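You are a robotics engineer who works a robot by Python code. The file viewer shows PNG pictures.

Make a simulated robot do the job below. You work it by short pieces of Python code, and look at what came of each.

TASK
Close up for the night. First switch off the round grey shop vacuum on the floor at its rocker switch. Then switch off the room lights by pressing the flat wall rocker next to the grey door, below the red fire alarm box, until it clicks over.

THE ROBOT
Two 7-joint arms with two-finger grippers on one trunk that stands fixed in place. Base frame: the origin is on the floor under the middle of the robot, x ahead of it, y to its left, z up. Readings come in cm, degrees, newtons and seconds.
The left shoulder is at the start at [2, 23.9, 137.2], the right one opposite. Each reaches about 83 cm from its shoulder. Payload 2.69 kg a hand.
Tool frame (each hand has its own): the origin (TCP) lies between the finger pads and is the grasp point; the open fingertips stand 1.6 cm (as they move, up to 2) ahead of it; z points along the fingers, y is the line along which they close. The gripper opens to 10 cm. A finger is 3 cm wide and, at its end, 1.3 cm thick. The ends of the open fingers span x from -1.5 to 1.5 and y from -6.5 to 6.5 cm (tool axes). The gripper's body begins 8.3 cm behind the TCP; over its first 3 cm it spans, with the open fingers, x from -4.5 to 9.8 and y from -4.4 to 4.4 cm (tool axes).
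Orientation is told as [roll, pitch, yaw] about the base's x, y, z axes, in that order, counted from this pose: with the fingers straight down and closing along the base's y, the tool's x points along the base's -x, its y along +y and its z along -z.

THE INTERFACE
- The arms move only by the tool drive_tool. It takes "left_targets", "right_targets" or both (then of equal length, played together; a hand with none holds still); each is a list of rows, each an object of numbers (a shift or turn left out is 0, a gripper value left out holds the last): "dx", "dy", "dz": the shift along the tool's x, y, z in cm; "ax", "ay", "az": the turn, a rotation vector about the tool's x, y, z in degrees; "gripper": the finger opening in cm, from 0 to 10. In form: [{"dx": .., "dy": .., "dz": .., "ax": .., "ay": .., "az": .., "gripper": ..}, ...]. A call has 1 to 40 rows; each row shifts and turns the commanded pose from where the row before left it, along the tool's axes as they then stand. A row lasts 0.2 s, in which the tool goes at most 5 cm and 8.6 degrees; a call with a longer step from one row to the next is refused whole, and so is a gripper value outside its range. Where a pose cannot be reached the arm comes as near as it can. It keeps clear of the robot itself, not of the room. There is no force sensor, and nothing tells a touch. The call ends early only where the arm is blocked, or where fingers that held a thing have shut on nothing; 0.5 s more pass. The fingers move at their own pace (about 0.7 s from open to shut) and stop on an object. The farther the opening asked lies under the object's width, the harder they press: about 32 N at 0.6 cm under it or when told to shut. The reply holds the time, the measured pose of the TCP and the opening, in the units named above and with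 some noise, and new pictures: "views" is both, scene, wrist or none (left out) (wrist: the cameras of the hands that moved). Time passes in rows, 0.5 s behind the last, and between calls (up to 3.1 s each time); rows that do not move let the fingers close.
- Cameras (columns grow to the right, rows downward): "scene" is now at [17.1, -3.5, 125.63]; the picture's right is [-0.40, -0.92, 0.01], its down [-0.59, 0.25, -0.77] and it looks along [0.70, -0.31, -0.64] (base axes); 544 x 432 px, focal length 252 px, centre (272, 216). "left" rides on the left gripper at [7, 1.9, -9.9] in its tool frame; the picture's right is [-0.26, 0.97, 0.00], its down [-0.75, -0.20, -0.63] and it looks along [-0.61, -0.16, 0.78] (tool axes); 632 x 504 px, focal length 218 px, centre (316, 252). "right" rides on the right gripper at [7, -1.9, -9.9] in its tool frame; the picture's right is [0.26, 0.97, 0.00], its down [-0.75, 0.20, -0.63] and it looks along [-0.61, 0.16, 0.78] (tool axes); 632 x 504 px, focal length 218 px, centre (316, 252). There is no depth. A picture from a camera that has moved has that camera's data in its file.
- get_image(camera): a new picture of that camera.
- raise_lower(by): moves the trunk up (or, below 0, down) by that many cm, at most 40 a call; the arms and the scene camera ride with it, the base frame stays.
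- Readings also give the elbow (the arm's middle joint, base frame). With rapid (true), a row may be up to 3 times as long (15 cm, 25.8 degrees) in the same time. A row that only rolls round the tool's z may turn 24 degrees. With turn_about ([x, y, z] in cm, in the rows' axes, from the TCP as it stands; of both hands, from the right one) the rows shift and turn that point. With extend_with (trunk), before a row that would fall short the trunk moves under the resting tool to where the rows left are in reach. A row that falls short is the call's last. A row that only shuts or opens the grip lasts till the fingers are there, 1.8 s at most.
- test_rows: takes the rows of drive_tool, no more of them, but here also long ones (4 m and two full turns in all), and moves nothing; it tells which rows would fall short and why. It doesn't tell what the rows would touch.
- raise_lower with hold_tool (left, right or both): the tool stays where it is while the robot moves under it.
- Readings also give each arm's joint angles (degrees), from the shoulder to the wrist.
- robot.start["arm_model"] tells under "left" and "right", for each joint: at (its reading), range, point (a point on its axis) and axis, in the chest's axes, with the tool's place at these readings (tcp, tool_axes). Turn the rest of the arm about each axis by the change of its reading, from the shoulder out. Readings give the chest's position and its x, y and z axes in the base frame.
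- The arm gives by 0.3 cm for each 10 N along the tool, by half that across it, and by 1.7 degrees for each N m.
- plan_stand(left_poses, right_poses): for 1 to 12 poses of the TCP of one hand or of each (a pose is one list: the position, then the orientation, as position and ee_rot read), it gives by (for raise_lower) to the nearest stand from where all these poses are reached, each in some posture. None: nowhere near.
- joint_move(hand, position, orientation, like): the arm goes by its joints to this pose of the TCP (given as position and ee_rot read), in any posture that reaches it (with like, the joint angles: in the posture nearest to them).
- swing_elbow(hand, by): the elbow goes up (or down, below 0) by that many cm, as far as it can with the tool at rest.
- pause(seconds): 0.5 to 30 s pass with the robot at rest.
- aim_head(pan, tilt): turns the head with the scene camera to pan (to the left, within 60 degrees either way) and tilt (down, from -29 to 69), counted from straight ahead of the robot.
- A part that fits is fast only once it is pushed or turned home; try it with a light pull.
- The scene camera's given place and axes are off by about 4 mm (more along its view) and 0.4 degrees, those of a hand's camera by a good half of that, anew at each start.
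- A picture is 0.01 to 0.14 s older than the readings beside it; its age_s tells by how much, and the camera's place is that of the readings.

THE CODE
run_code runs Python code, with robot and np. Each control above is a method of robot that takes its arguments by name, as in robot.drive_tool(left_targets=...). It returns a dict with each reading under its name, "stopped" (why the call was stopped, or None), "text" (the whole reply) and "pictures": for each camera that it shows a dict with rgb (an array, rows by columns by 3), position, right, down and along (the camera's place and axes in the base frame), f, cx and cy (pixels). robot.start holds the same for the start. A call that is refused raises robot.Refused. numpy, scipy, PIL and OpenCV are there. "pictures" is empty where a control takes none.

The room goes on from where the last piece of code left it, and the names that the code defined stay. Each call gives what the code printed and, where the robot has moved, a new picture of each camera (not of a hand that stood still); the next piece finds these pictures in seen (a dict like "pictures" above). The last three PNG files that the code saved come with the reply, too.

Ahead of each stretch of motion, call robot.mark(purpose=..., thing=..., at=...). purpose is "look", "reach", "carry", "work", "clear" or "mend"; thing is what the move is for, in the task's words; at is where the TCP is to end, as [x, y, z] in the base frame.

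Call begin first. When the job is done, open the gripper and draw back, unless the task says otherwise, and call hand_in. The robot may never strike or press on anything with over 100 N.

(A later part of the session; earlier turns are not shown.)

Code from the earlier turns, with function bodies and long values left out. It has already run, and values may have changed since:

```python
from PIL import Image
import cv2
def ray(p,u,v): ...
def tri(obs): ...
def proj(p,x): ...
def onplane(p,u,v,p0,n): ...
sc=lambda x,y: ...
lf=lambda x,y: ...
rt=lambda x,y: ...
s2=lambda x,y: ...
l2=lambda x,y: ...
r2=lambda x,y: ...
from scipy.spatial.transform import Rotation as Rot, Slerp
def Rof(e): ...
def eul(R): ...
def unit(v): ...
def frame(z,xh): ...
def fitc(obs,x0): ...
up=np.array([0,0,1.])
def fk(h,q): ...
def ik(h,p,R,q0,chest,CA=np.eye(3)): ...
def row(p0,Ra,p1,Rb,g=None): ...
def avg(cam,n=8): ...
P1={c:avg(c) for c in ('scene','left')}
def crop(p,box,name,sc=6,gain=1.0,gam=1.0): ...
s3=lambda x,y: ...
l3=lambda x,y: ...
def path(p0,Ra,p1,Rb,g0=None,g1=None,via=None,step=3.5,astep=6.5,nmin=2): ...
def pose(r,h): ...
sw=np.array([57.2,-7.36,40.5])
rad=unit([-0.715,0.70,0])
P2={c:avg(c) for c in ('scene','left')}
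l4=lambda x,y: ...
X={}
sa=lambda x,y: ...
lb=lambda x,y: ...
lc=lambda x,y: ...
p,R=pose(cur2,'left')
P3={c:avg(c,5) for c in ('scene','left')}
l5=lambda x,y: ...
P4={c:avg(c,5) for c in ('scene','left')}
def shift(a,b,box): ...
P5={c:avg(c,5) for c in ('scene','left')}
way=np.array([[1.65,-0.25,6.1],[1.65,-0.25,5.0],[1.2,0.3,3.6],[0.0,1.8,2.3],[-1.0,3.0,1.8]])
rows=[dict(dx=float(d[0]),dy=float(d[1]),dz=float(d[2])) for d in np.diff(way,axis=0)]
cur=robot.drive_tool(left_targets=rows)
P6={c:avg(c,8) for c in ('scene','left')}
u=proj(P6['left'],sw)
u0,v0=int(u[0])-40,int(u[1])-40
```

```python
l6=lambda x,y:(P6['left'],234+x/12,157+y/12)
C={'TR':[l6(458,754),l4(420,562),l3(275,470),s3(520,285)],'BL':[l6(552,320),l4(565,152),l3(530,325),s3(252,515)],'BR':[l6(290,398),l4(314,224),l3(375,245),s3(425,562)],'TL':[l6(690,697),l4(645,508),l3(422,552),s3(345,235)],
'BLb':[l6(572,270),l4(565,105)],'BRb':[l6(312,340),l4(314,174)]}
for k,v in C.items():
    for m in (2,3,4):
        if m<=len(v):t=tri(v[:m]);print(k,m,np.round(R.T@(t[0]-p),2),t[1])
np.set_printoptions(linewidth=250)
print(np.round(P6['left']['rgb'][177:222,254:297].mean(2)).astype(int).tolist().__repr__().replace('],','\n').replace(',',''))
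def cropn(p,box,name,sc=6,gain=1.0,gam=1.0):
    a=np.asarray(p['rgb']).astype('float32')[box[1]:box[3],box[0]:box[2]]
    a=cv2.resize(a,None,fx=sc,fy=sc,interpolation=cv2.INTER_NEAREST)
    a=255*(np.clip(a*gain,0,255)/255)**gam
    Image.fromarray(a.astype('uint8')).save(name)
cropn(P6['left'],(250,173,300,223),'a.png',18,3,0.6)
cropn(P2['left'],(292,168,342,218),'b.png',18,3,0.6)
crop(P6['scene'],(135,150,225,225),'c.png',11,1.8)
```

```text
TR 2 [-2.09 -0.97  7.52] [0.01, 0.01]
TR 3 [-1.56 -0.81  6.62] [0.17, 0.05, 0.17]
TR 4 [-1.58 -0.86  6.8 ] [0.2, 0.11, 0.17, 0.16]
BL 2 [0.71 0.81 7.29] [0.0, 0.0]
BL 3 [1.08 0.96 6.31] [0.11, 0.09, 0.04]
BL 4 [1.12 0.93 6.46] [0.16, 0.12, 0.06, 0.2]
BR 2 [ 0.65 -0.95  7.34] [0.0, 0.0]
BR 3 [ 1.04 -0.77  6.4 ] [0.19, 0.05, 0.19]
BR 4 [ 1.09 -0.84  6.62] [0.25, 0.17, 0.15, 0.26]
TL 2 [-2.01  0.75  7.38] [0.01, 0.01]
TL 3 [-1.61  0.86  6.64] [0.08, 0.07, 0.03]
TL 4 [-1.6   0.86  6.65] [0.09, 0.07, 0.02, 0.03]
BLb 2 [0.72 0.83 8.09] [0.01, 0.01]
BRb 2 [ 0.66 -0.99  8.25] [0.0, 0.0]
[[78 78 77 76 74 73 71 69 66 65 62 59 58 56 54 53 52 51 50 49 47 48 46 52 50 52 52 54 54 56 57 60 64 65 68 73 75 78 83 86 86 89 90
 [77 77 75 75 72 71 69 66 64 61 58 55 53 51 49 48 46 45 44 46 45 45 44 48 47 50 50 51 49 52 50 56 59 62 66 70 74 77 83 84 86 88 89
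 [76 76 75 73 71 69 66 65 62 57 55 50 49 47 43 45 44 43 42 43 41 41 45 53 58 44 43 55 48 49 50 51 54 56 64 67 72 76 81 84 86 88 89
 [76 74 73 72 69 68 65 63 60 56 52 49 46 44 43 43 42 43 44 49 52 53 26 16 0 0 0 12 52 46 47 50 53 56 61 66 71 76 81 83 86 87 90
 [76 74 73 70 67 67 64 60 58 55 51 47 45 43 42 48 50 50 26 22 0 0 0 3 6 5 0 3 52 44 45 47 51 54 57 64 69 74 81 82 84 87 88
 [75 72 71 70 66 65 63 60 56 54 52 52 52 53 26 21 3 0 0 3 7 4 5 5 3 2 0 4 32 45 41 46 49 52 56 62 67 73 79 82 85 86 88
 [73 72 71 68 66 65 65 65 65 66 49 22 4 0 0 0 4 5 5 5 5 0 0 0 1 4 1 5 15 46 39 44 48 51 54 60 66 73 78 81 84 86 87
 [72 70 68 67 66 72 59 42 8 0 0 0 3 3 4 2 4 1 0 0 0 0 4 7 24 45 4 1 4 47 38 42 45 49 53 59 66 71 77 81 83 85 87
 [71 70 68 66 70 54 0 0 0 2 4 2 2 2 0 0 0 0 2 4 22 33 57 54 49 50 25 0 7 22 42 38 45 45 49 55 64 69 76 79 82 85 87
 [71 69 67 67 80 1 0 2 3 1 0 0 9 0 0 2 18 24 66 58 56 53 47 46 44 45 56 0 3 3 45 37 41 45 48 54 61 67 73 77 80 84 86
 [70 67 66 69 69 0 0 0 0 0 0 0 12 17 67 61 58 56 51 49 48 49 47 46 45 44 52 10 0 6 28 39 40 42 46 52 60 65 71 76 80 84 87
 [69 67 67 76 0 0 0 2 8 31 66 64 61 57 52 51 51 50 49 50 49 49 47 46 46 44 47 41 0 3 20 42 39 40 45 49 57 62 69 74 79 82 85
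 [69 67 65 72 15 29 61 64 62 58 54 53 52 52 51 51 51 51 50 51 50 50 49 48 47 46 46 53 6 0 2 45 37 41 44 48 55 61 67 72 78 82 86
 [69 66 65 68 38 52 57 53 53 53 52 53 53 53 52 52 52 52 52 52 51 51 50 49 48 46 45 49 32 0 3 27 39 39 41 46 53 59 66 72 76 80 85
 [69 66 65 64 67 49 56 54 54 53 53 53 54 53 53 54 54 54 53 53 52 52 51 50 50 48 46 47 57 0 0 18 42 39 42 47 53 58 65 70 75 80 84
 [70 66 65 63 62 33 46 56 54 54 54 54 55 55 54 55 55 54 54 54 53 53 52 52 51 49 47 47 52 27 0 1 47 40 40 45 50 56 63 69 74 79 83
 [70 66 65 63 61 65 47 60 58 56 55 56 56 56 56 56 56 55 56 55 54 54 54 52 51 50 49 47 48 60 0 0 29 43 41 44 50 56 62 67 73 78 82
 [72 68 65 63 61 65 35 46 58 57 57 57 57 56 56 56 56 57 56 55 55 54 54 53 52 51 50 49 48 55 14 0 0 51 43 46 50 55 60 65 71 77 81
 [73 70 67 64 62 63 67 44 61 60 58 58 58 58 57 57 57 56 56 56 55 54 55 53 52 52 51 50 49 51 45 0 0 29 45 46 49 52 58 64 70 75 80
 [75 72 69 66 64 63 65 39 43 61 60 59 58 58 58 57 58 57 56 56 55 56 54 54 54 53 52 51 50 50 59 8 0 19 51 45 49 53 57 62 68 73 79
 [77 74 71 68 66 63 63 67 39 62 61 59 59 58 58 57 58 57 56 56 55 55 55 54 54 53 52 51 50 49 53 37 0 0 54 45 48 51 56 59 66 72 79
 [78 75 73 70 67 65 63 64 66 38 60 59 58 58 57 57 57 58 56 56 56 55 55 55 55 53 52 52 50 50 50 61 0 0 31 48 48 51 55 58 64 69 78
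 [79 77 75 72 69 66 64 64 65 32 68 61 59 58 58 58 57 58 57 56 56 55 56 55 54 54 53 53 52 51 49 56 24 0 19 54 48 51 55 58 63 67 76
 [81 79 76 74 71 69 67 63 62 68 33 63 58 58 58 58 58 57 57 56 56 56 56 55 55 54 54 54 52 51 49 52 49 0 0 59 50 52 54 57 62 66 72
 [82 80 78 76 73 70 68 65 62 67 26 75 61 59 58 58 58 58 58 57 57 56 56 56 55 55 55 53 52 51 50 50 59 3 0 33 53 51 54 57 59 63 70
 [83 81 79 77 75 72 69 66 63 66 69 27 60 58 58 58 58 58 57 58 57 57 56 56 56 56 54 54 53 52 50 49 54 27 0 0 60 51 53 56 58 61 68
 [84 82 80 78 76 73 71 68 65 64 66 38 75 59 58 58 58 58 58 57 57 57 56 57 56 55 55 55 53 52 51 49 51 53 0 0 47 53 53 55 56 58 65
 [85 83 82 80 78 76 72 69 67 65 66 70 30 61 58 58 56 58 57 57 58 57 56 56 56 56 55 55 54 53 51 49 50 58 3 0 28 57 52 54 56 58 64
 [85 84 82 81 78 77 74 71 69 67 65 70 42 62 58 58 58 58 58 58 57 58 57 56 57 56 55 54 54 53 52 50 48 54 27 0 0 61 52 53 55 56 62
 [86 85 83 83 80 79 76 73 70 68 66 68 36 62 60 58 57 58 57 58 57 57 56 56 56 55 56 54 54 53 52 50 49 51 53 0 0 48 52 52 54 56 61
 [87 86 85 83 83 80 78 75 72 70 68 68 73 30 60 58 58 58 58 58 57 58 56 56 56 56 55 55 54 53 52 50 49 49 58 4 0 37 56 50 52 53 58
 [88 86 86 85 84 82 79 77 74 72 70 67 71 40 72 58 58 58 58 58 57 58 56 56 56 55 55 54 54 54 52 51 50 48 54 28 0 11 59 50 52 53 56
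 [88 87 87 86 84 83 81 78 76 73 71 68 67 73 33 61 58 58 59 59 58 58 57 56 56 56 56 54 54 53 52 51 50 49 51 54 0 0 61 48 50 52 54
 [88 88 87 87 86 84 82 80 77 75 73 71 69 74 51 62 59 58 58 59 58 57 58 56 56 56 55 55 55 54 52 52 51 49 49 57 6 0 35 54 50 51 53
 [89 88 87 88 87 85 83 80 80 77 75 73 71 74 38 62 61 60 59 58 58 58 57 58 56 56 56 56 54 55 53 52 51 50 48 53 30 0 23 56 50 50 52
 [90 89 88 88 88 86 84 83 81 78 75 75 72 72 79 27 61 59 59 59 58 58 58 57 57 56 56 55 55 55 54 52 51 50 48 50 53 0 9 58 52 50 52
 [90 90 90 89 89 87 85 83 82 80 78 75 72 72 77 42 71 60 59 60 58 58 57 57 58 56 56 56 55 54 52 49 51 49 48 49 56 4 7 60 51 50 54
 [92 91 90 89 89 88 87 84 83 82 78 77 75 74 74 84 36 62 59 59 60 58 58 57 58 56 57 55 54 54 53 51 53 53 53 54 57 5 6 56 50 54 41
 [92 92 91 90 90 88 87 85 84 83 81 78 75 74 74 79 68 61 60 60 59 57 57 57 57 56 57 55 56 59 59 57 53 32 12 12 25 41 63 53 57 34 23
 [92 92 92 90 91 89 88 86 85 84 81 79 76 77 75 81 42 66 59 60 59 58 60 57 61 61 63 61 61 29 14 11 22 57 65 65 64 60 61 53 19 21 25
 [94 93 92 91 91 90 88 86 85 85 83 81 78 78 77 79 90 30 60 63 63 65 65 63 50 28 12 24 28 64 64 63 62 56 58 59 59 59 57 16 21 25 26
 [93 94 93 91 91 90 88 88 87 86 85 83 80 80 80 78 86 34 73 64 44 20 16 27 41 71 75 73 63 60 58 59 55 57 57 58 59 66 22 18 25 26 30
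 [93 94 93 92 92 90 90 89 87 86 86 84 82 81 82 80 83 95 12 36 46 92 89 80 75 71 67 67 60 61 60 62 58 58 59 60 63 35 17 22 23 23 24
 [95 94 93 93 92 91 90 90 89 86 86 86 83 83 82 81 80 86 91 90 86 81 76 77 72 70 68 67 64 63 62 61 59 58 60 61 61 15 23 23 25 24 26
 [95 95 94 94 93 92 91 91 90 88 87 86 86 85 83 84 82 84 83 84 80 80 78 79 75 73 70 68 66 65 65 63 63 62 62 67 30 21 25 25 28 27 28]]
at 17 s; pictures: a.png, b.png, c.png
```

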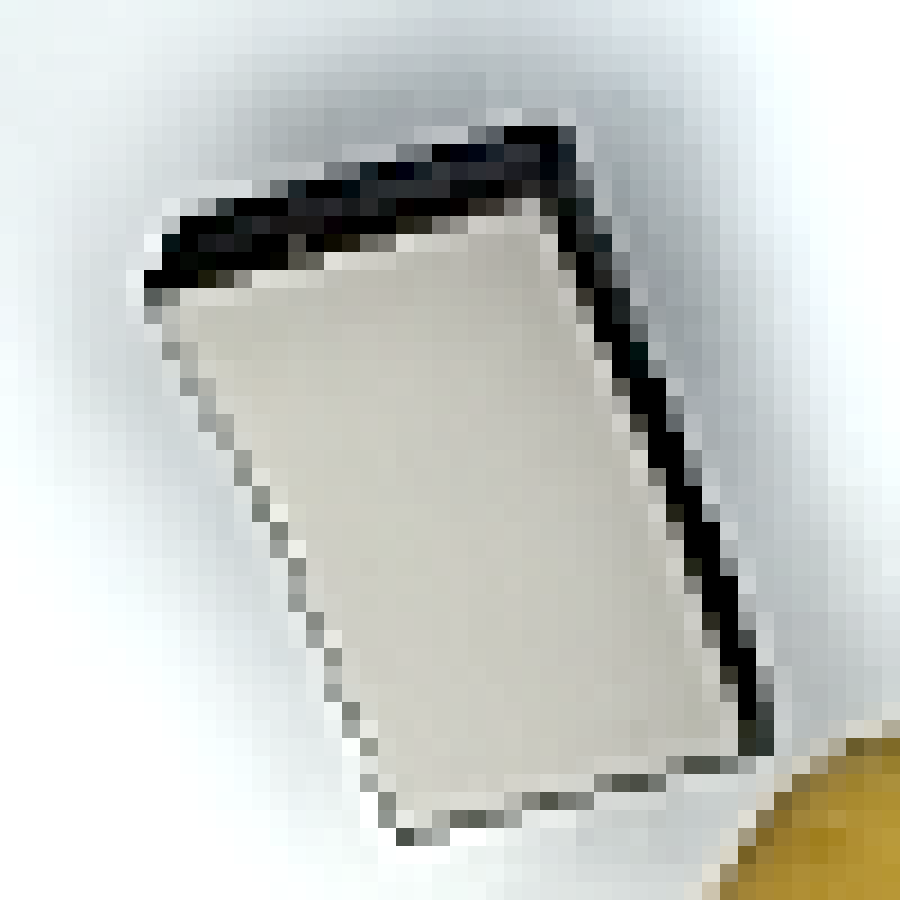

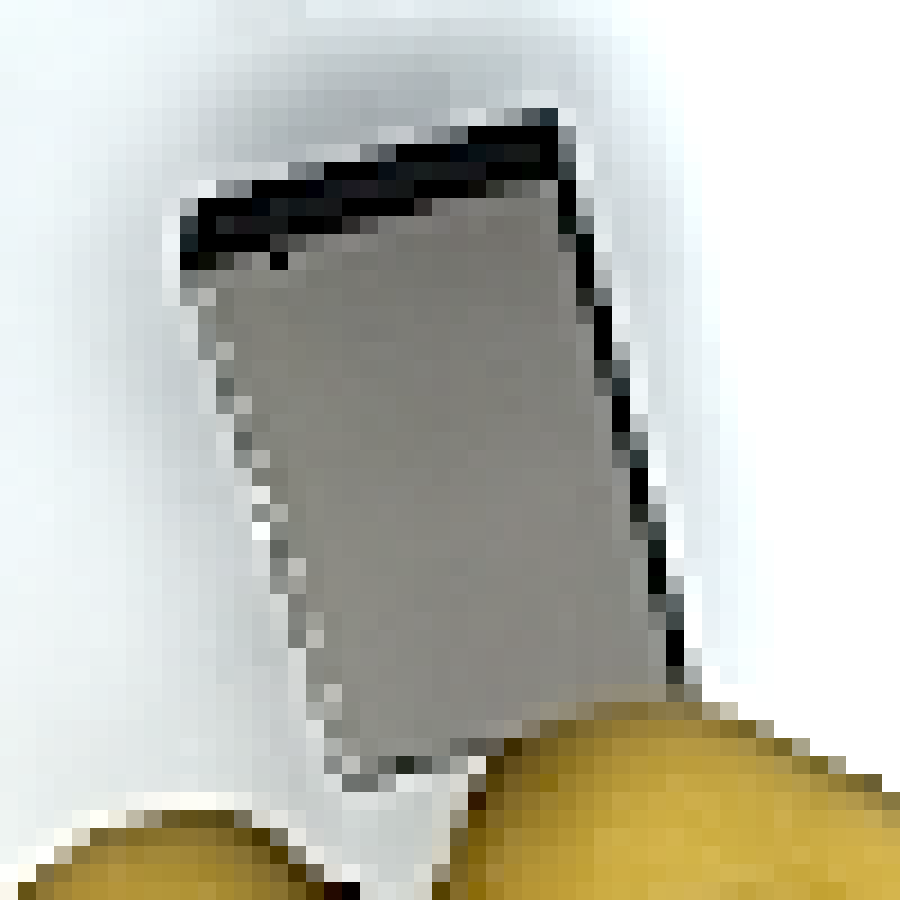

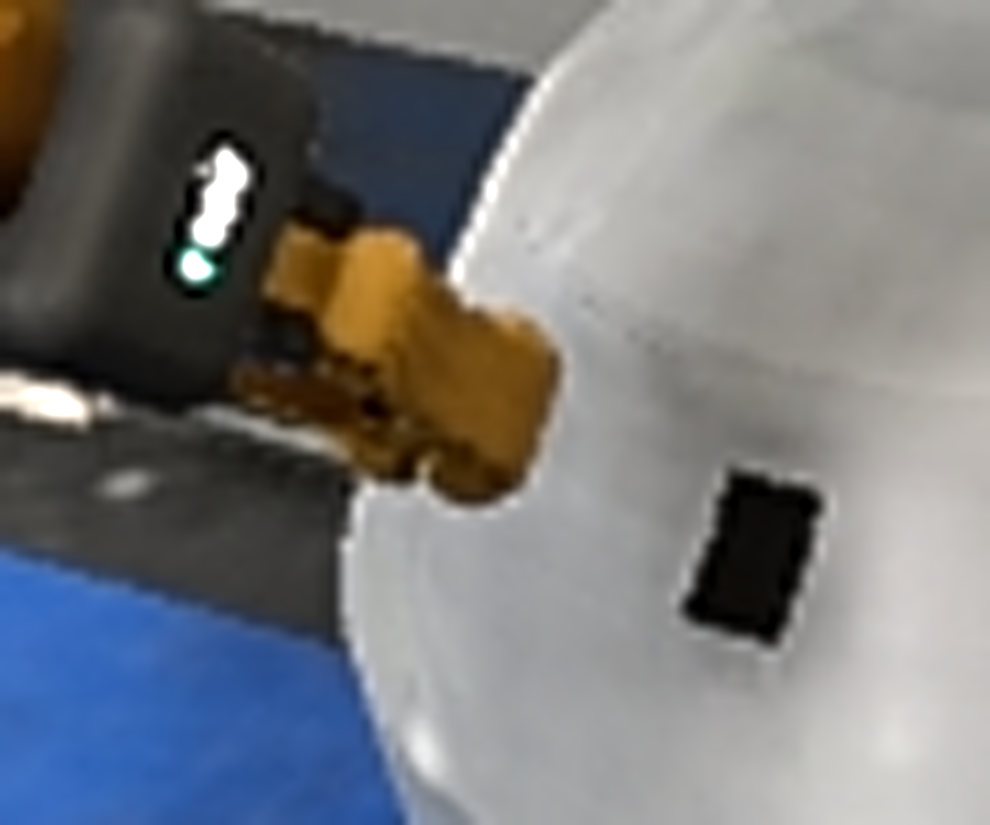

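```python
def nrm(a):return rad*np.sin(np.radians(a))+up*np.cos(np.radians(a))
Rv2=R@Rot.from_rotvec([0,27,0],degrees=True).as_matrix();print(eul(Rv2))
touch=p+R@[-0.86,-0.2,5.36]
pre=touch+nrm(29)*0.9
pc,Rc=pose(cur,'left')
rows=path(pc,Rc,pre,Rv2,via=pre+nrm(29)*2.8,astep=6)
t=robot.test_rows(left_targets=rows+[row(pre,Rv2,touch-nrm(29)*1.2,Rv2)]);print(len(rows),t['text'])
print(ik('left',touch-nrm(29)*1,Rv2,np.array(cur['left_joint angles']),np.array(cur['chest position']),np.array(cur['chest axes'])))
if 'fall short' not in t['text']:
    robot.mark(purpose='mend',thing='rocker switch of the shop vacuum',at=list(map(float,pre)))
    cur=robot.drive_tool(left_targets=rows);print(cur['text'],pre)
    P7={c:avg(c,6) for c in ('scene','left')};cur7=cur
    crop(P7['left'],(230,150,410,310),'a.png',5,2.4)
    crop(P7['scene'],(165,160,235,220),'b.png',14,1.8)
```

```text
[ -0.07693601 -15.00003048 -44.14700054]
6 every row is in reach
(array([ 69.6369375 , -19.90586533,  85.40180372,  13.53443076, -94.36273178, -57.21507261, -10.01181074]), np.float64(0.056980818043681804))
clock: 20.3
left_position: [56.25, -6.87, 43.08]
left_ee_rot: [-0.1, -14.8, -44.6]
left_opening: 0.0
left_joint angles: [87.1, -10.1, 49.7, 48.4, -66.7, -44.0, 9.5]
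left_elbow: [33.25, 16.29, 77.87]
right_position: [40.05, -39.59, 77.55]
right_ee_rot: [0.2, 0.1, 0.1]
right_opening: 10.01
right_joint angles: [158.9, -3.1, -32.1, 102.8, 16.3, -60.9, -37.4]
right_elbow: [15.93, -23.69, 110.62]
left joints allow a turn about the tool's z of: [180.0, -170.0]
trunk travel left (down, up): [-3.9, 65.1]
chest position: [1.33, -0.05, 81.28]
chest axes: [[0.9998, 0.0, -0.0173], [0.0, 1.0, 0.0001], [0.0173, -0.0001, 0.9998]]
head pan, tilt: [-23.8, 39.0] [56.29689819 -6.85561373 43.04961927]
at 20 s; pictures: scene, left, a.png, b.png
```

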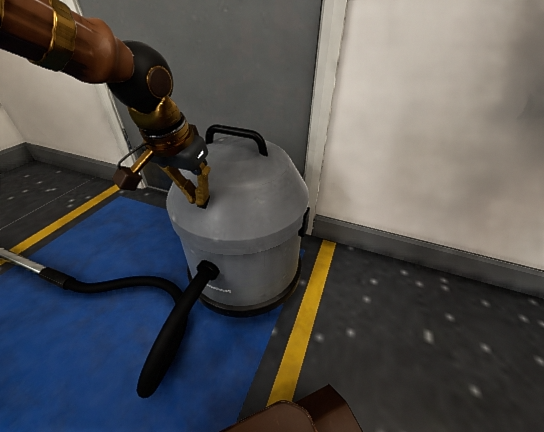

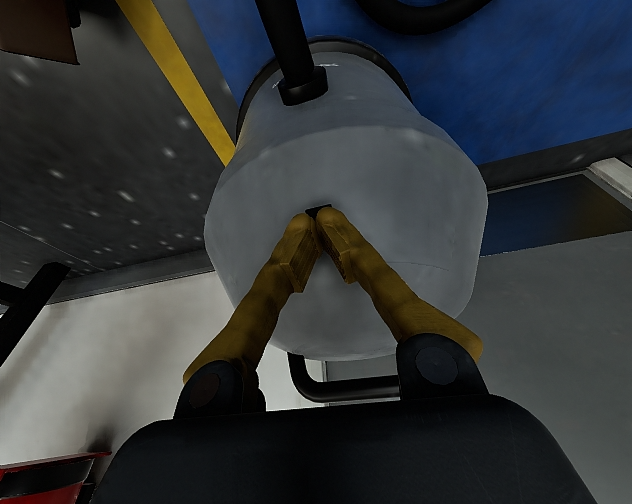

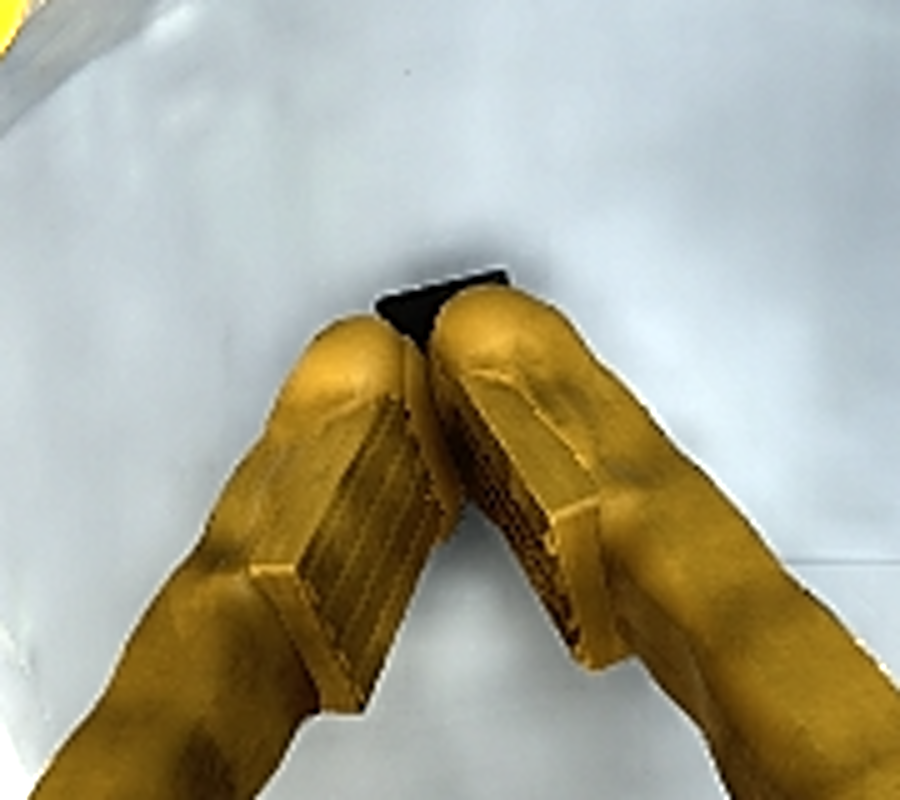

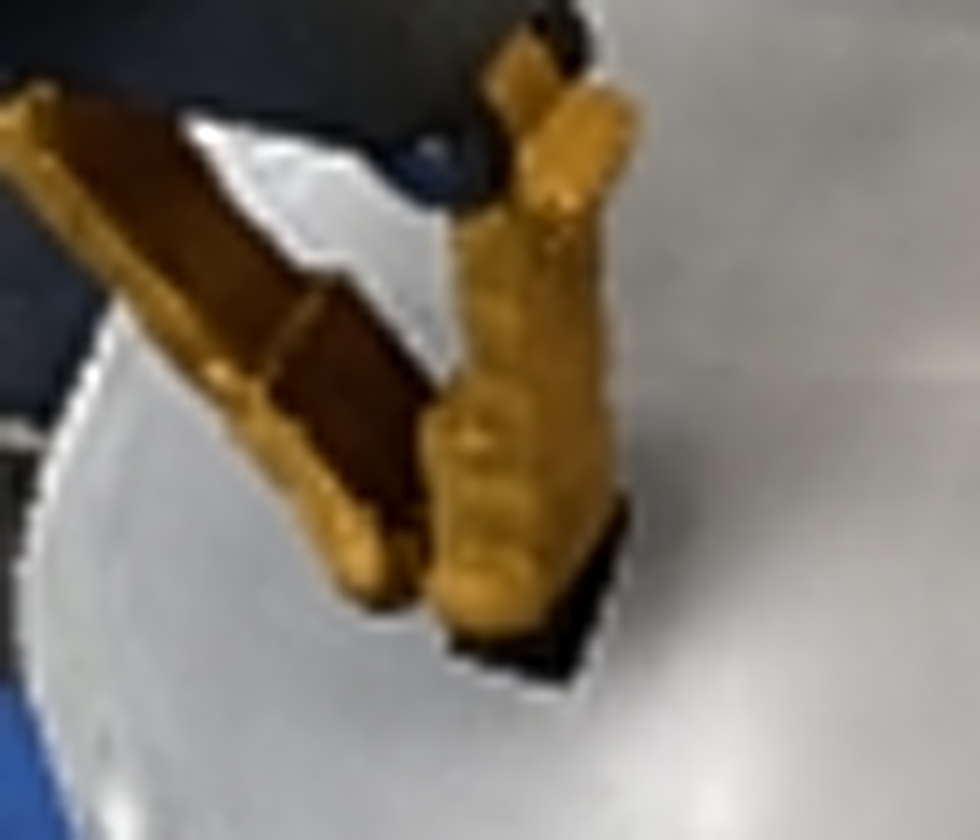

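```python
l7=lambda x,y:(P7['left'],230+x/5,150+y/5)
p7,R7=pose(cur7,'left')
for k,o in (('BR',l7(373,305)),('BL',l7(505,268))):
    t=tri([o]+C[k][:2]);print(k,t,'P2',np.round(R.T@(t[0]-p),2),'now',np.round(R7.T@(t[0]-p7),2))
for q in ([1.15,0,7.15],[-0.2,0,7.22],[-1.6,0,7.3]):print(np.round(R7.T@(p+R@q-p7),2))
s7=lambda x,y:(P7['scene'],165+x/14,160+y/14)
# finger features seen in both cameras
for a,b in ((s7(425,410),l7(297,567)),(s7(262,375),l7(553,515)),(s7(328,275),l7(588,666))):
    t=tri([a,b]);print(np.round(R7.T@(t[0]-p7),2),t[1])
for a in (l7(297,567),l7(553,515)):print(np.round(R7.T@(onplane(*a,p7+R7@[1.5,0,0],R7[:,0])-p7),2))
for a in (l7(363,712),l7(588,666)):print(np.round(R7.T@(onplane(*a,p7+R7@[-1.5,0,0],R7[:,0])-p7),2))
```

```text
BR (array([56.02, -7.43, 40.01]), [0.05, 0.03, 0.07]) P2 [ 0.82 -0.8   6.88] now [ 0.56 -0.55  3.03]
BL (array([57.14, -6.09, 40.04]), [0.1, 0.01, 0.1]) P2 [0.9  0.94 6.77] now [0.69 1.19 2.96]
[0.74 0.25 3.42]
[-0.5   0.25  2.86]
[-1.78  0.26  2.29]
[ 1.15 -0.79 -2.63] [0.0, 0.0]
[ 1.22  1.51 -2.68] [0.02, 0.02]
[-0.43  1.49 -2.88] [0.06, 0.06]
[ 1.5  -0.63 -3.05]
[ 1.5   1.54 -3.05]
[-1.5  -1.03 -2.06]
[-1.5   1.43 -1.97]
at 20 s; pictures: none, as the robot has not moved
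```

```python
robot.mark(purpose='work',thing='rocker switch of the shop vacuum',at=list(map(float,p7+R7@[-0.4,0,1.3])))
cur=robot.drive_tool(left_targets=[dict(dx=-0.2,dz=0.45),dict(dx=-0.08,dz=0.35),dict(dx=-0.06,dz=0.25),dict(dx=-0.06,dz=0.25)]);print(cur['left_position'],cur['left_ee_rot'],cur['stopped'])
print(R7.T@(np.array(cur['left_position'])-p7))
P8={c:avg(c,5) for c in ('scene','left')}
print(R7.T@(P8['left']['position']-P7['left']['position']))
crop(P8['left'],(230,150,410,310),'a.png',5,2.4)
crop(P8['scene'],(165,160,235,220),'b.png',14,1.8)
print('vac',shift(P7['scene'],P8['scene'],(215,115,315,180)),'room',shift(P7['scene'],P8['scene'],(315,200,400,300)))
for q in ([56.02,-7.43,40.01],[57.14,-6.09,40.04]):print((proj(P8['left'],q)-[230,150])*5,(proj(P7['left'],q)-[230,150])*5)
```

```text
[56.76, -7.24, 42.23] [-0.1, -14.8, -44.6] None
[-0.38513432  0.09636031  0.980758  ]
[-0.44201312 -0.08080334  0.95472259]
vac (array([-0.07,  0.28], dtype=float32), 0.988) room (array([-0.06,  0.2 ], dtype=float32), 1.0)
[362.03524309 311.82901014] [369.81653932 307.58846832]
[498.80783745 271.40951133] [496.76853116 270.00429964]
at 21 s; pictures: scene, left, a.png, b.png
```

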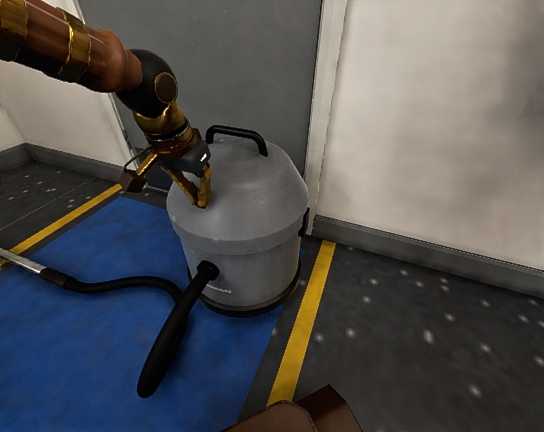

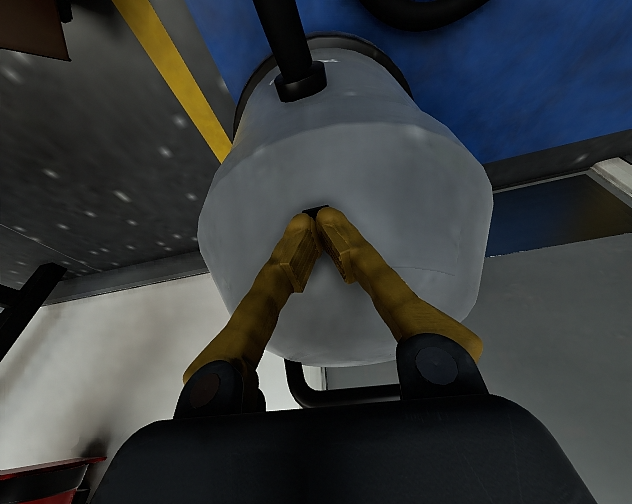

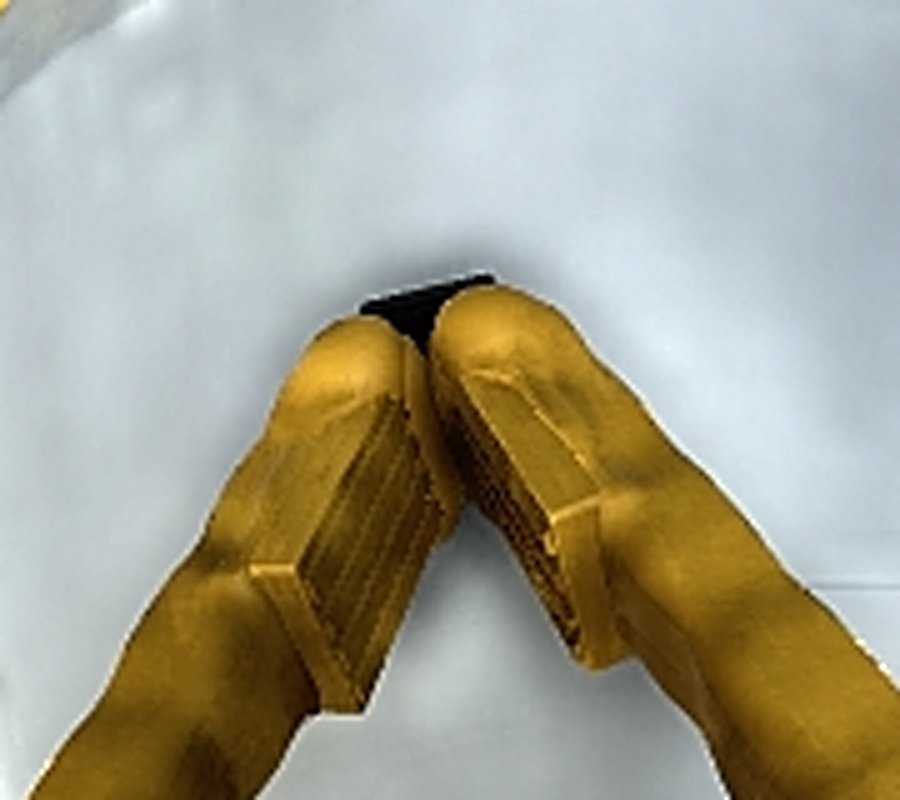

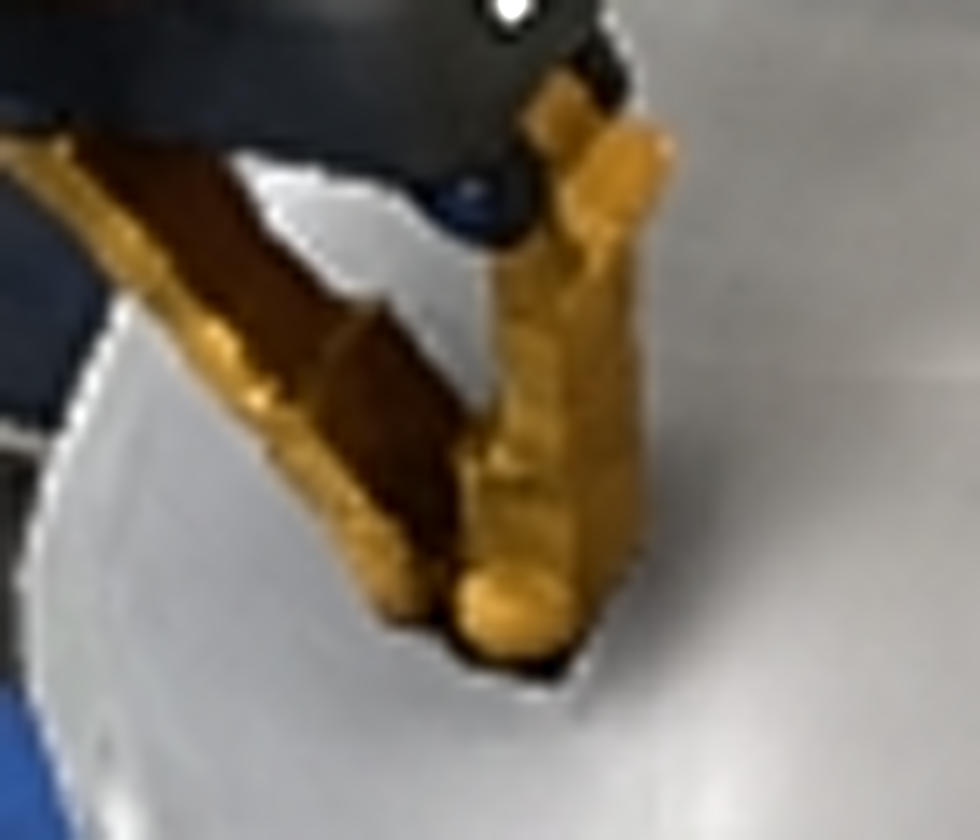

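```python
def pr(P,b):print(np.round(P['rgb'][b[1]:b[3],b[0]:b[2]].mean(2)).astype(int))
for P in (P2,P6,P7,P8):pr(P['scene'],(195,202,211,211));print()
ims=[]
for P in (P7,P8):
    a=P['left']['rgb'][198:224,298:334].astype('float32');a=255*(np.clip(a*3,0,255)/255)**0.5
    ims.append(cv2.resize(a,None,fx=16,fy=16,interpolation=cv2.INTER_NEAREST))
Image.fromarray(np.hstack(ims).astype('uint8')).save('a.png')
```

```text
[[ 90  93 105  31  13  18  16  17  18  20  23  16  20  83  79  80]
 [ 91  96  91  26  13  17  18  18  18  18  26   2  30  83  80  82]
 [ 94  99  40  10  14  17  17  17  16  19  28  15  66  80  80  84]
 [ 93  83  21   4  13  14  17  16  17  19   8  22  88  82  83  86]
 [ 93  96  52  25  26  13  17  13  15  24   1  35  87  83  86  89]
 [ 91  92  95  91  79  52  34  23  24  12  16  74  84  84  88  92]
 [ 91  90  87  85  84  85  87  89  75  40  42  93  84  88  91  94]
 [ 92  92  88  84  83  82  81  83  84  93  92  87  86  92  94  97]
 [ 92  93  90  87  85  83  82  83  83  89  91  86  90  98  99 102]]

[[77 82 93 25  1  6  6  6  7  7  7  2 22 87 87 88]
 [80 86 80 18  3  6  7  7  7  8  8  0 32 84 85 88]
 [82 88 32  0  5  7  7  6  7  7 10 15 69 81 83 87]
 [80 73 19  0  3  4  6  7  6  8  4 22 88 81 83 88]
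 [81 84 58 23 14  8  1  2  4  6  0 34 85 82 85 90]
 [80 81 81 81 70 52 30 21 16  0 14 69 82 83 88 91]
 [83 82 79 76 75 77 81 85 73 39 40 88 81 84 89 92]
 [82 82 81 77 75 73 76 77 78 88 88 83 83 88 91 94]
 [83 84 82 79 76 75 77 77 76 85 87 80 86 91 95 97]]

[[ 50  61  63  66  62  54  46  43  36  24   8   1   4  43  53  54]
 [ 71  54  54  56  54  49  45  41  33  10   4   0  14  67  57  58]
 [ 82  61  39  45  46  42  38  34  23   5   4   0  24  68  60  63]
 [ 82  82  26  13  20  16  12   7   5   5   0  10  57  71  67  69]
 [ 81  78  28  15  12   4   3   5   7   6   0  26  82  72  73  76]
 [ 81  82  85  76  39  23  19   5   1   5   1  40  81  77  80  84]
 [ 82  80  81  81  85  87  75  45  32  22  28  84  87  85  87  92]
 [ 82  81  82  80  81  82  82  92  96  91  80  98  87  91  94  97]
 [ 85  84  84  83  83  82  82  86  88  92  95  95  92  98 100 103]]

[[15 10 31 87 82 68 58 54 50 59 49 24 23 33 44 45]
 [13  4 23 77 82 82 74 62 53 50 41 25 23 45 49 47]
 [ 9  2 18 79 73 71 65 59 55 50 41 26 30 49 51 52]
 [55 33  6 39 61 61 55 51 47 40 35 17 55 55 54 58]
 [82 71 22  6 28 47 41 39 35 19  9 41 64 57 59 62]
 [79 82 70 33 20 17 12  5  4  0 23 84 70 62 66 69]
 [80 79 82 85 87 73 57 32 25 21 55 80 69 68 72 78]
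 [79 79 81 81 81 82 84 94 97 80 88 78 75 79 83 85]
 [81 81 82 81 81 81 83 88 89 89 85 77 84 91 92 96]]
at 21 s; pictures: a.png
```

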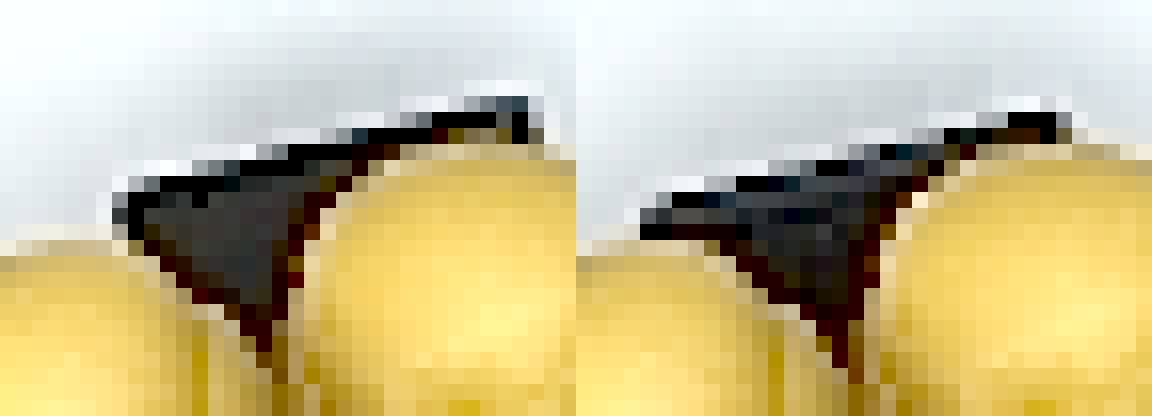

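```python
way=np.array([[-0.4,0,1.3],[-0.15,0,0.1],[0.1,0.5,-1.5],[0.1,1.8,-3.0],[0.0,3.0,-3.8]])
rows=[dict(dx=float(d[0]),dy=float(d[1]),dz=float(d[2])) for d in np.diff(way,axis=0)]
robot.mark(purpose='clear',thing='rocker switch of the shop vacuum',at=list(map(float,p7+R7@way[-1])))
cur=robot.drive_tool(left_targets=rows);print(cur['left_position'],cur['left_ee_rot'],cur['stopped'])
P9={c:avg(c,8) for c in ('scene','left')};cur9=cur
u=proj(P9['left'],sw);u0,v0=int(u[0])-40,int(u[1])-40;print(u0,v0)
crop(P9['left'],(u0,v0,u0+80,v0+80),'a.png',12,2.6,0.7)
crop(P9['scene'],(184,181,224,221),'b.png',20,1.6)
for k in X:print(k,(proj(P9['left'],X[k])-[u0,v0])*12)
```

```text
[57.61, -3.9, 46.65] [-0.1, -14.9, -44.6] None
245 165
TR [393.20654249 728.35790332]
BL [530.95037689 266.06213556]
BR [282.71250421 335.26779174]
TL [634.57104287 677.82684226]
at 23 s; pictures: scene, left, a.png, b.png
```

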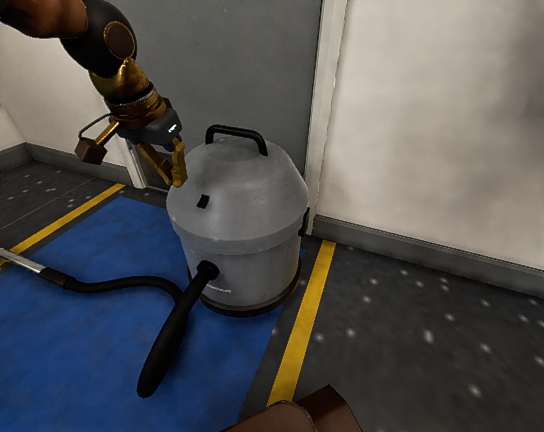

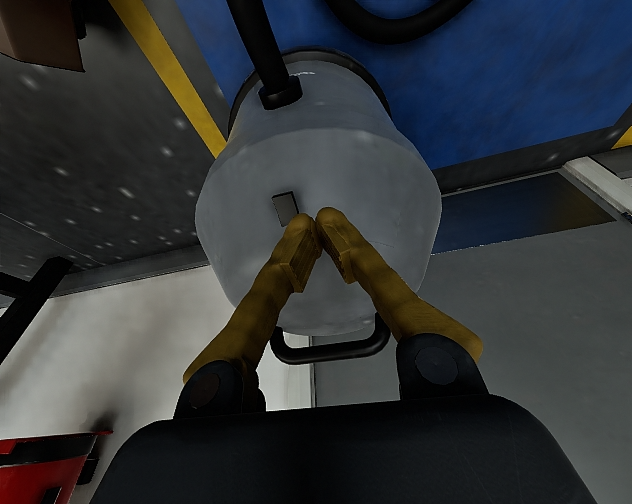

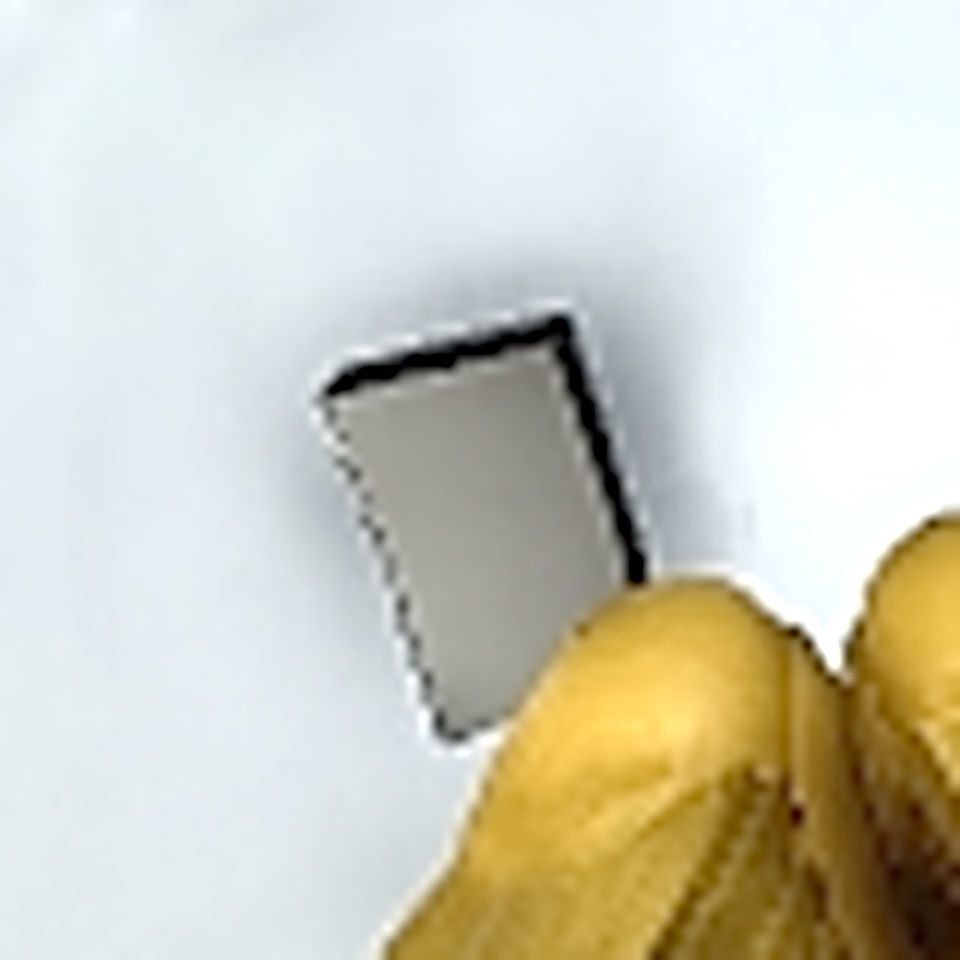

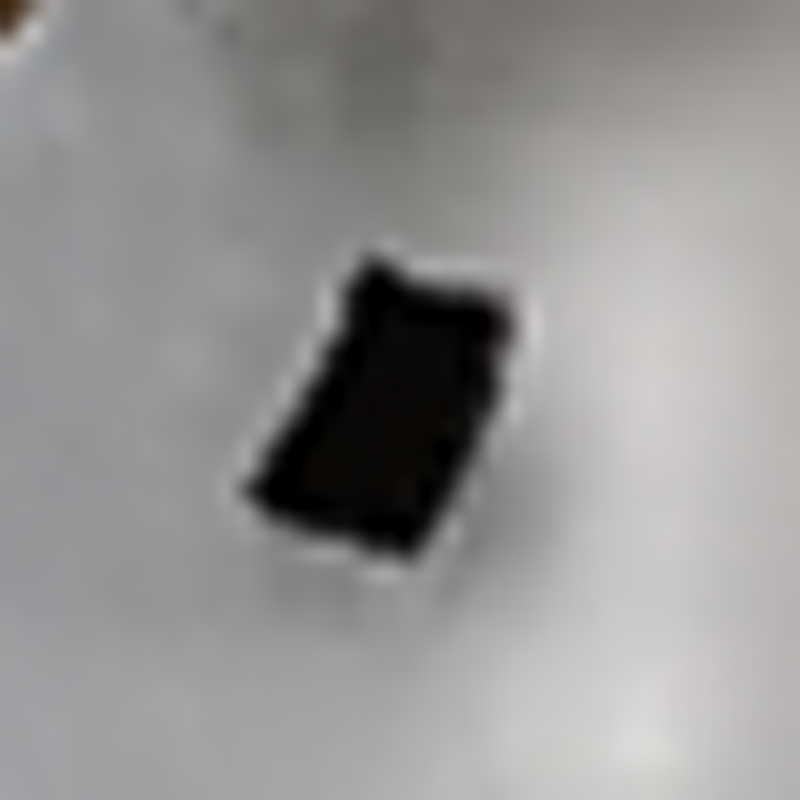

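```python
tan=R[:,1]
def ang(P,a,b,off):
    A=onplane(P,*a,sw+tan*off,tan);B=onplane(P,*b,sw+tan*off,tan);d=A-B;return round(np.degrees(np.arcsin(unit(d)[2])),1),round(np.linalg.norm(d),2)
f=lambda x,y:(184+x/20,181+y/20)
print('before',ang(P1['scene'],f(345,235),f(252,510),0.9),'after',ang(P9['scene'],f(368,250),f(238,492),0.9))
print('hand before',ang(P6['left'],l6(458,754)[1:],l6(290,398)[1:],-0.9),'after',ang(P9['left'],(245+442/12,165+745/12),(245+320/12,165+400/12),-0.9))
print('vac',shift(P1['scene'],P9['scene'],(215,115,315,180)),'room',shift(P1['scene'],P9['scene'],(315,200,400,300)))
# wall reach
nw=unit([-0.71,0.705,0]);wc=np.array([65.8,-58.8,113.6])
for tilt in (-15,0,15,25):
  z=-nw*np.cos(np.radians(tilt))-up*np.sin(np.radians(tilt))
  for nm,xh in (('cam low',-up),('side',np.cross(up,nw)),('side2',-np.cross(up,nw))):
    Rw=frame(z,xh)
    out=[]
    for h in (115,125,135):
        q,e=ik('right',wc+up*2.5+nw*1,Rw,np.array(cur['right_joint angles']),np.array([2,0,h]),np.array(cur['chest axes']));out.append((h,np.round(q).tolist(),round(float(e),2)))
    print(tilt,nm,np.round(eul(Rw)),out)
```

```text
before (np.float64(39.2), np.float64(2.82)) after (np.float64(22.9), np.float64(2.84))
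hand before (np.float64(39.8), np.float64(2.63)) after (np.float64(27.6), np.float64(2.55))
vac (array([0.06, 0.13], dtype=float32), 0.966) room (array([0.01, 0.06], dtype=float32), 1.0)
-15 cam low [180. -75. 135.] [(115, [116.0, 5.0, -34.0, 72.0, 38.0, 52.0, -1.0], 0.0), (125, [102.0, 6.0, -32.0, 66.0, 42.0, 58.0, 1.0], 0.0), (135, [87.0, 10.0, -27.0, 50.0, 46.0, 61.0, -3.0], 0.0)]
-15 side [-105.    0.   45.] [(115, [101.0, -8.0, -63.0, 72.0, 50.0, 37.0, -70.0], 0.0), (125, [93.0, -4.0, -54.0, 66.0, 56.0, 47.0, -77.0], 0.0), (135, [83.0, 5.0, -42.0, 50.0, 58.0, 55.0, -88.0], 0.0)]
-15 side2 [ 105.    0. -135.] [(115, [123.0, 27.0, -1.0, 72.0, 19.0, 64.0, 63.0], 0.0), (125, [108.0, 24.0, -2.0, 66.0, 20.0, 68.0, 71.0], 0.0), (135, [90.0, 20.0, -5.0, 50.0, 28.0, 67.0, 77.0], 0.0)]
solution.py:74: UserWarning: Gimbal lock detected. Setting third angle to zero since it is not possible to uniquely determine all angles.
0 cam low [-45. -90.   0.] [(115, [123.0, 4.0, -33.0, 75.0, 38.0, 34.0, -6.0], 0.0), (125, [112.0, 6.0, -30.0, 72.0, 38.0, 42.0, -1.0], 0.0), (135, [97.0, 8.0, -28.0, 63.0, 42.0, 47.0, -0.0], 0.0)]
0 side [-90.   0.  45.] [(115, [107.0, -10.0, -64.0, 75.0, 28.0, 21.0, -54.0], 0.0), (125, [96.0, -9.0, -63.0, 72.0, 42.0, 27.0, -60.0], 0.0), (135, [88.0, -3.0, -53.0, 63.0, 55.0, 35.0, -75.0], 0.0)]
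0 side2 [  90.    0. -135.] [(115, [130.0, 24.0, -5.0, 75.0, 31.0, 47.0, 55.0], 0.0), (125, [117.0, 26.0, -1.0, 72.0, 26.0, 54.0, 63.0], 0.0), (135, [101.0, 24.0, -1.0, 63.0, 26.0, 57.0, 71.0], 0.0)]
15 cam low [ -0. -75. -45.] [(115, [125.0, 1.0, -40.0, 72.0, 47.0, 10.0, -11.0], 0.0), (125, [118.0, 6.0, -31.0, 72.0, 41.0, 23.0, -8.0], 0.0), (135, [105.0, 9.0, -27.0, 66.0, 40.0, 30.0, -4.0], 0.0)]
15 side [-75.   0.  45.] [(115, [120.0, -4.0, -51.0, 72.0, 7.0, 6.0, -51.0], 0.0), (125, [107.0, -5.0, -54.0, 72.0, 17.0, 14.0, -49.0], 0.0), (135, [92.0, -6.0, -59.0, 66.0, 30.0, 17.0, -50.0], 0.0)]
15 side2 [  75.    0. -135.] [(115, [133.0, 16.0, -16.0, 72.0, 58.0, 25.0, 41.0], 0.0), (125, [123.0, 23.0, -6.0, 72.0, 42.0, 36.0, 52.0], 0.0), (135, [109.0, 26.0, -0.0, 66.0, 34.0, 41.0, 60.0], 0.0)]
25 cam low [  0. -65. -45.] [(115, [123.0, -1.0, -49.0, 65.0, 42.0, -9.0, -1.0], 0.0), (125, [117.0, 3.0, -38.0, 69.0, 48.0, 5.0, -9.0], 0.0), (135, [107.0, 9.0, -30.0, 65.0, 46.0, 15.0, -9.0], 0.0)]
25 side [-65.   0.  45.] [(115, [126.0, 3.0, -41.0, 65.0, -1.0, -7.0, -55.0], 0.0), (125, [115.0, 1.0, -44.0, 69.0, 4.0, 3.0, -51.0], 0.0), (135, [100.0, -0.0, -48.0, 65.0, 13.0, 9.0, -47.0], 0.0)]
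25 side2 [  65.    0. -135.] [(115, [134.0, 18.0, -13.0, 65.0, 95.0, 22.0, 2.0], 0.0), (125, [124.0, 17.0, -16.0, 69.0, 66.0, 20.0, 39.0], 0.0), (135, [112.0, 24.0, -5.0, 65.0, 49.0, 28.0, 50.0], 0.0)]
at 23 s; pictures: none, as the robot has not moved
```

```python
robot.mark(purpose='reach',thing='flat wall rocker',at=[40,-39.6,117.6])
cur=robot.raise_lower(by=40);print(cur['text'])
robot.mark(purpose='look',thing='flat wall rocker',at=[40,-39.6,117.6])
cur=robot.aim_head(pan=-44,tilt=0);print(cur['head pan, tilt'])
```

```text
clock: 28.5
left_position: [57.75, -4.01, 86.64]
left_ee_rot: [-0.2, -14.8, -44.6]
left_opening: 0.0
left_joint angles: [93.3, -4.3, 50.4, 56.8, -66.0, -44.5, 9.8]
left_elbow: [33.94, 19.25, 120.98]
right_position: [40.04, -39.57, 117.46]
right_ee_rot: [0.2, 0.1, 0.1]
right_opening: 10.01
right_joint angles: [159.7, -3.3, -32.4, 104.3, 16.2, -60.3, -37.9]
right_elbow: [15.52, -23.56, 150.9]
trunk travel left (down, up): [-43.9, 25.1]
chest position: [2.17, 0.03, 121.26]
chest axes: [[0.9998, 0.0, -0.0174], [0.0, 1.0, 0.0], [0.0174, 0.0, 0.9998]]
head pan, tilt: [-23.8, 39.0]
[-43.9, 0.0]
at 30 s; pictures: scene, right, left
```

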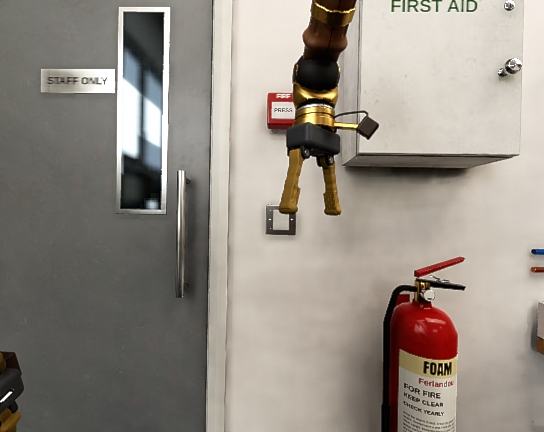

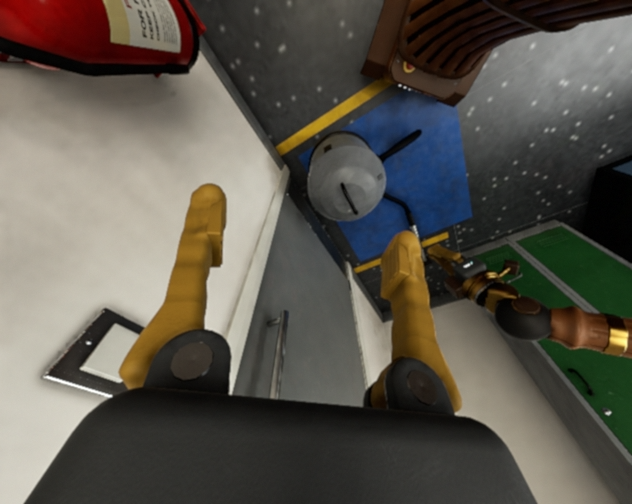

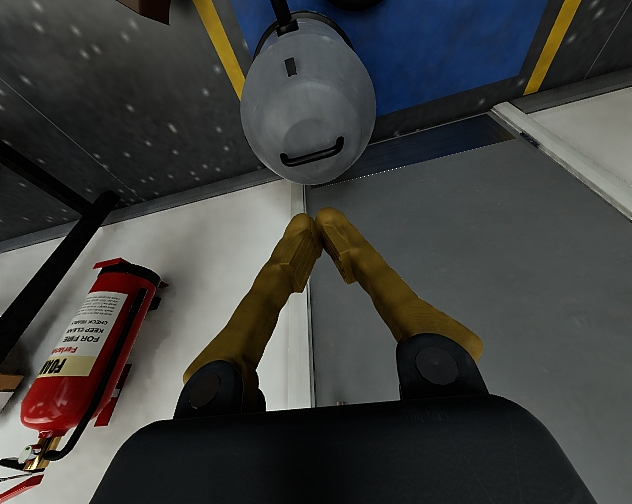

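```python
W1={c:avg(c,6) for c in ('scene','right')}
crop(W1['scene'],(256,195,306,245),'a.png',16)
crop(W1['right'],(30,295,160,405),'b.png',7)
```

```text
at 30 s; pictures: a.png, b.png
```

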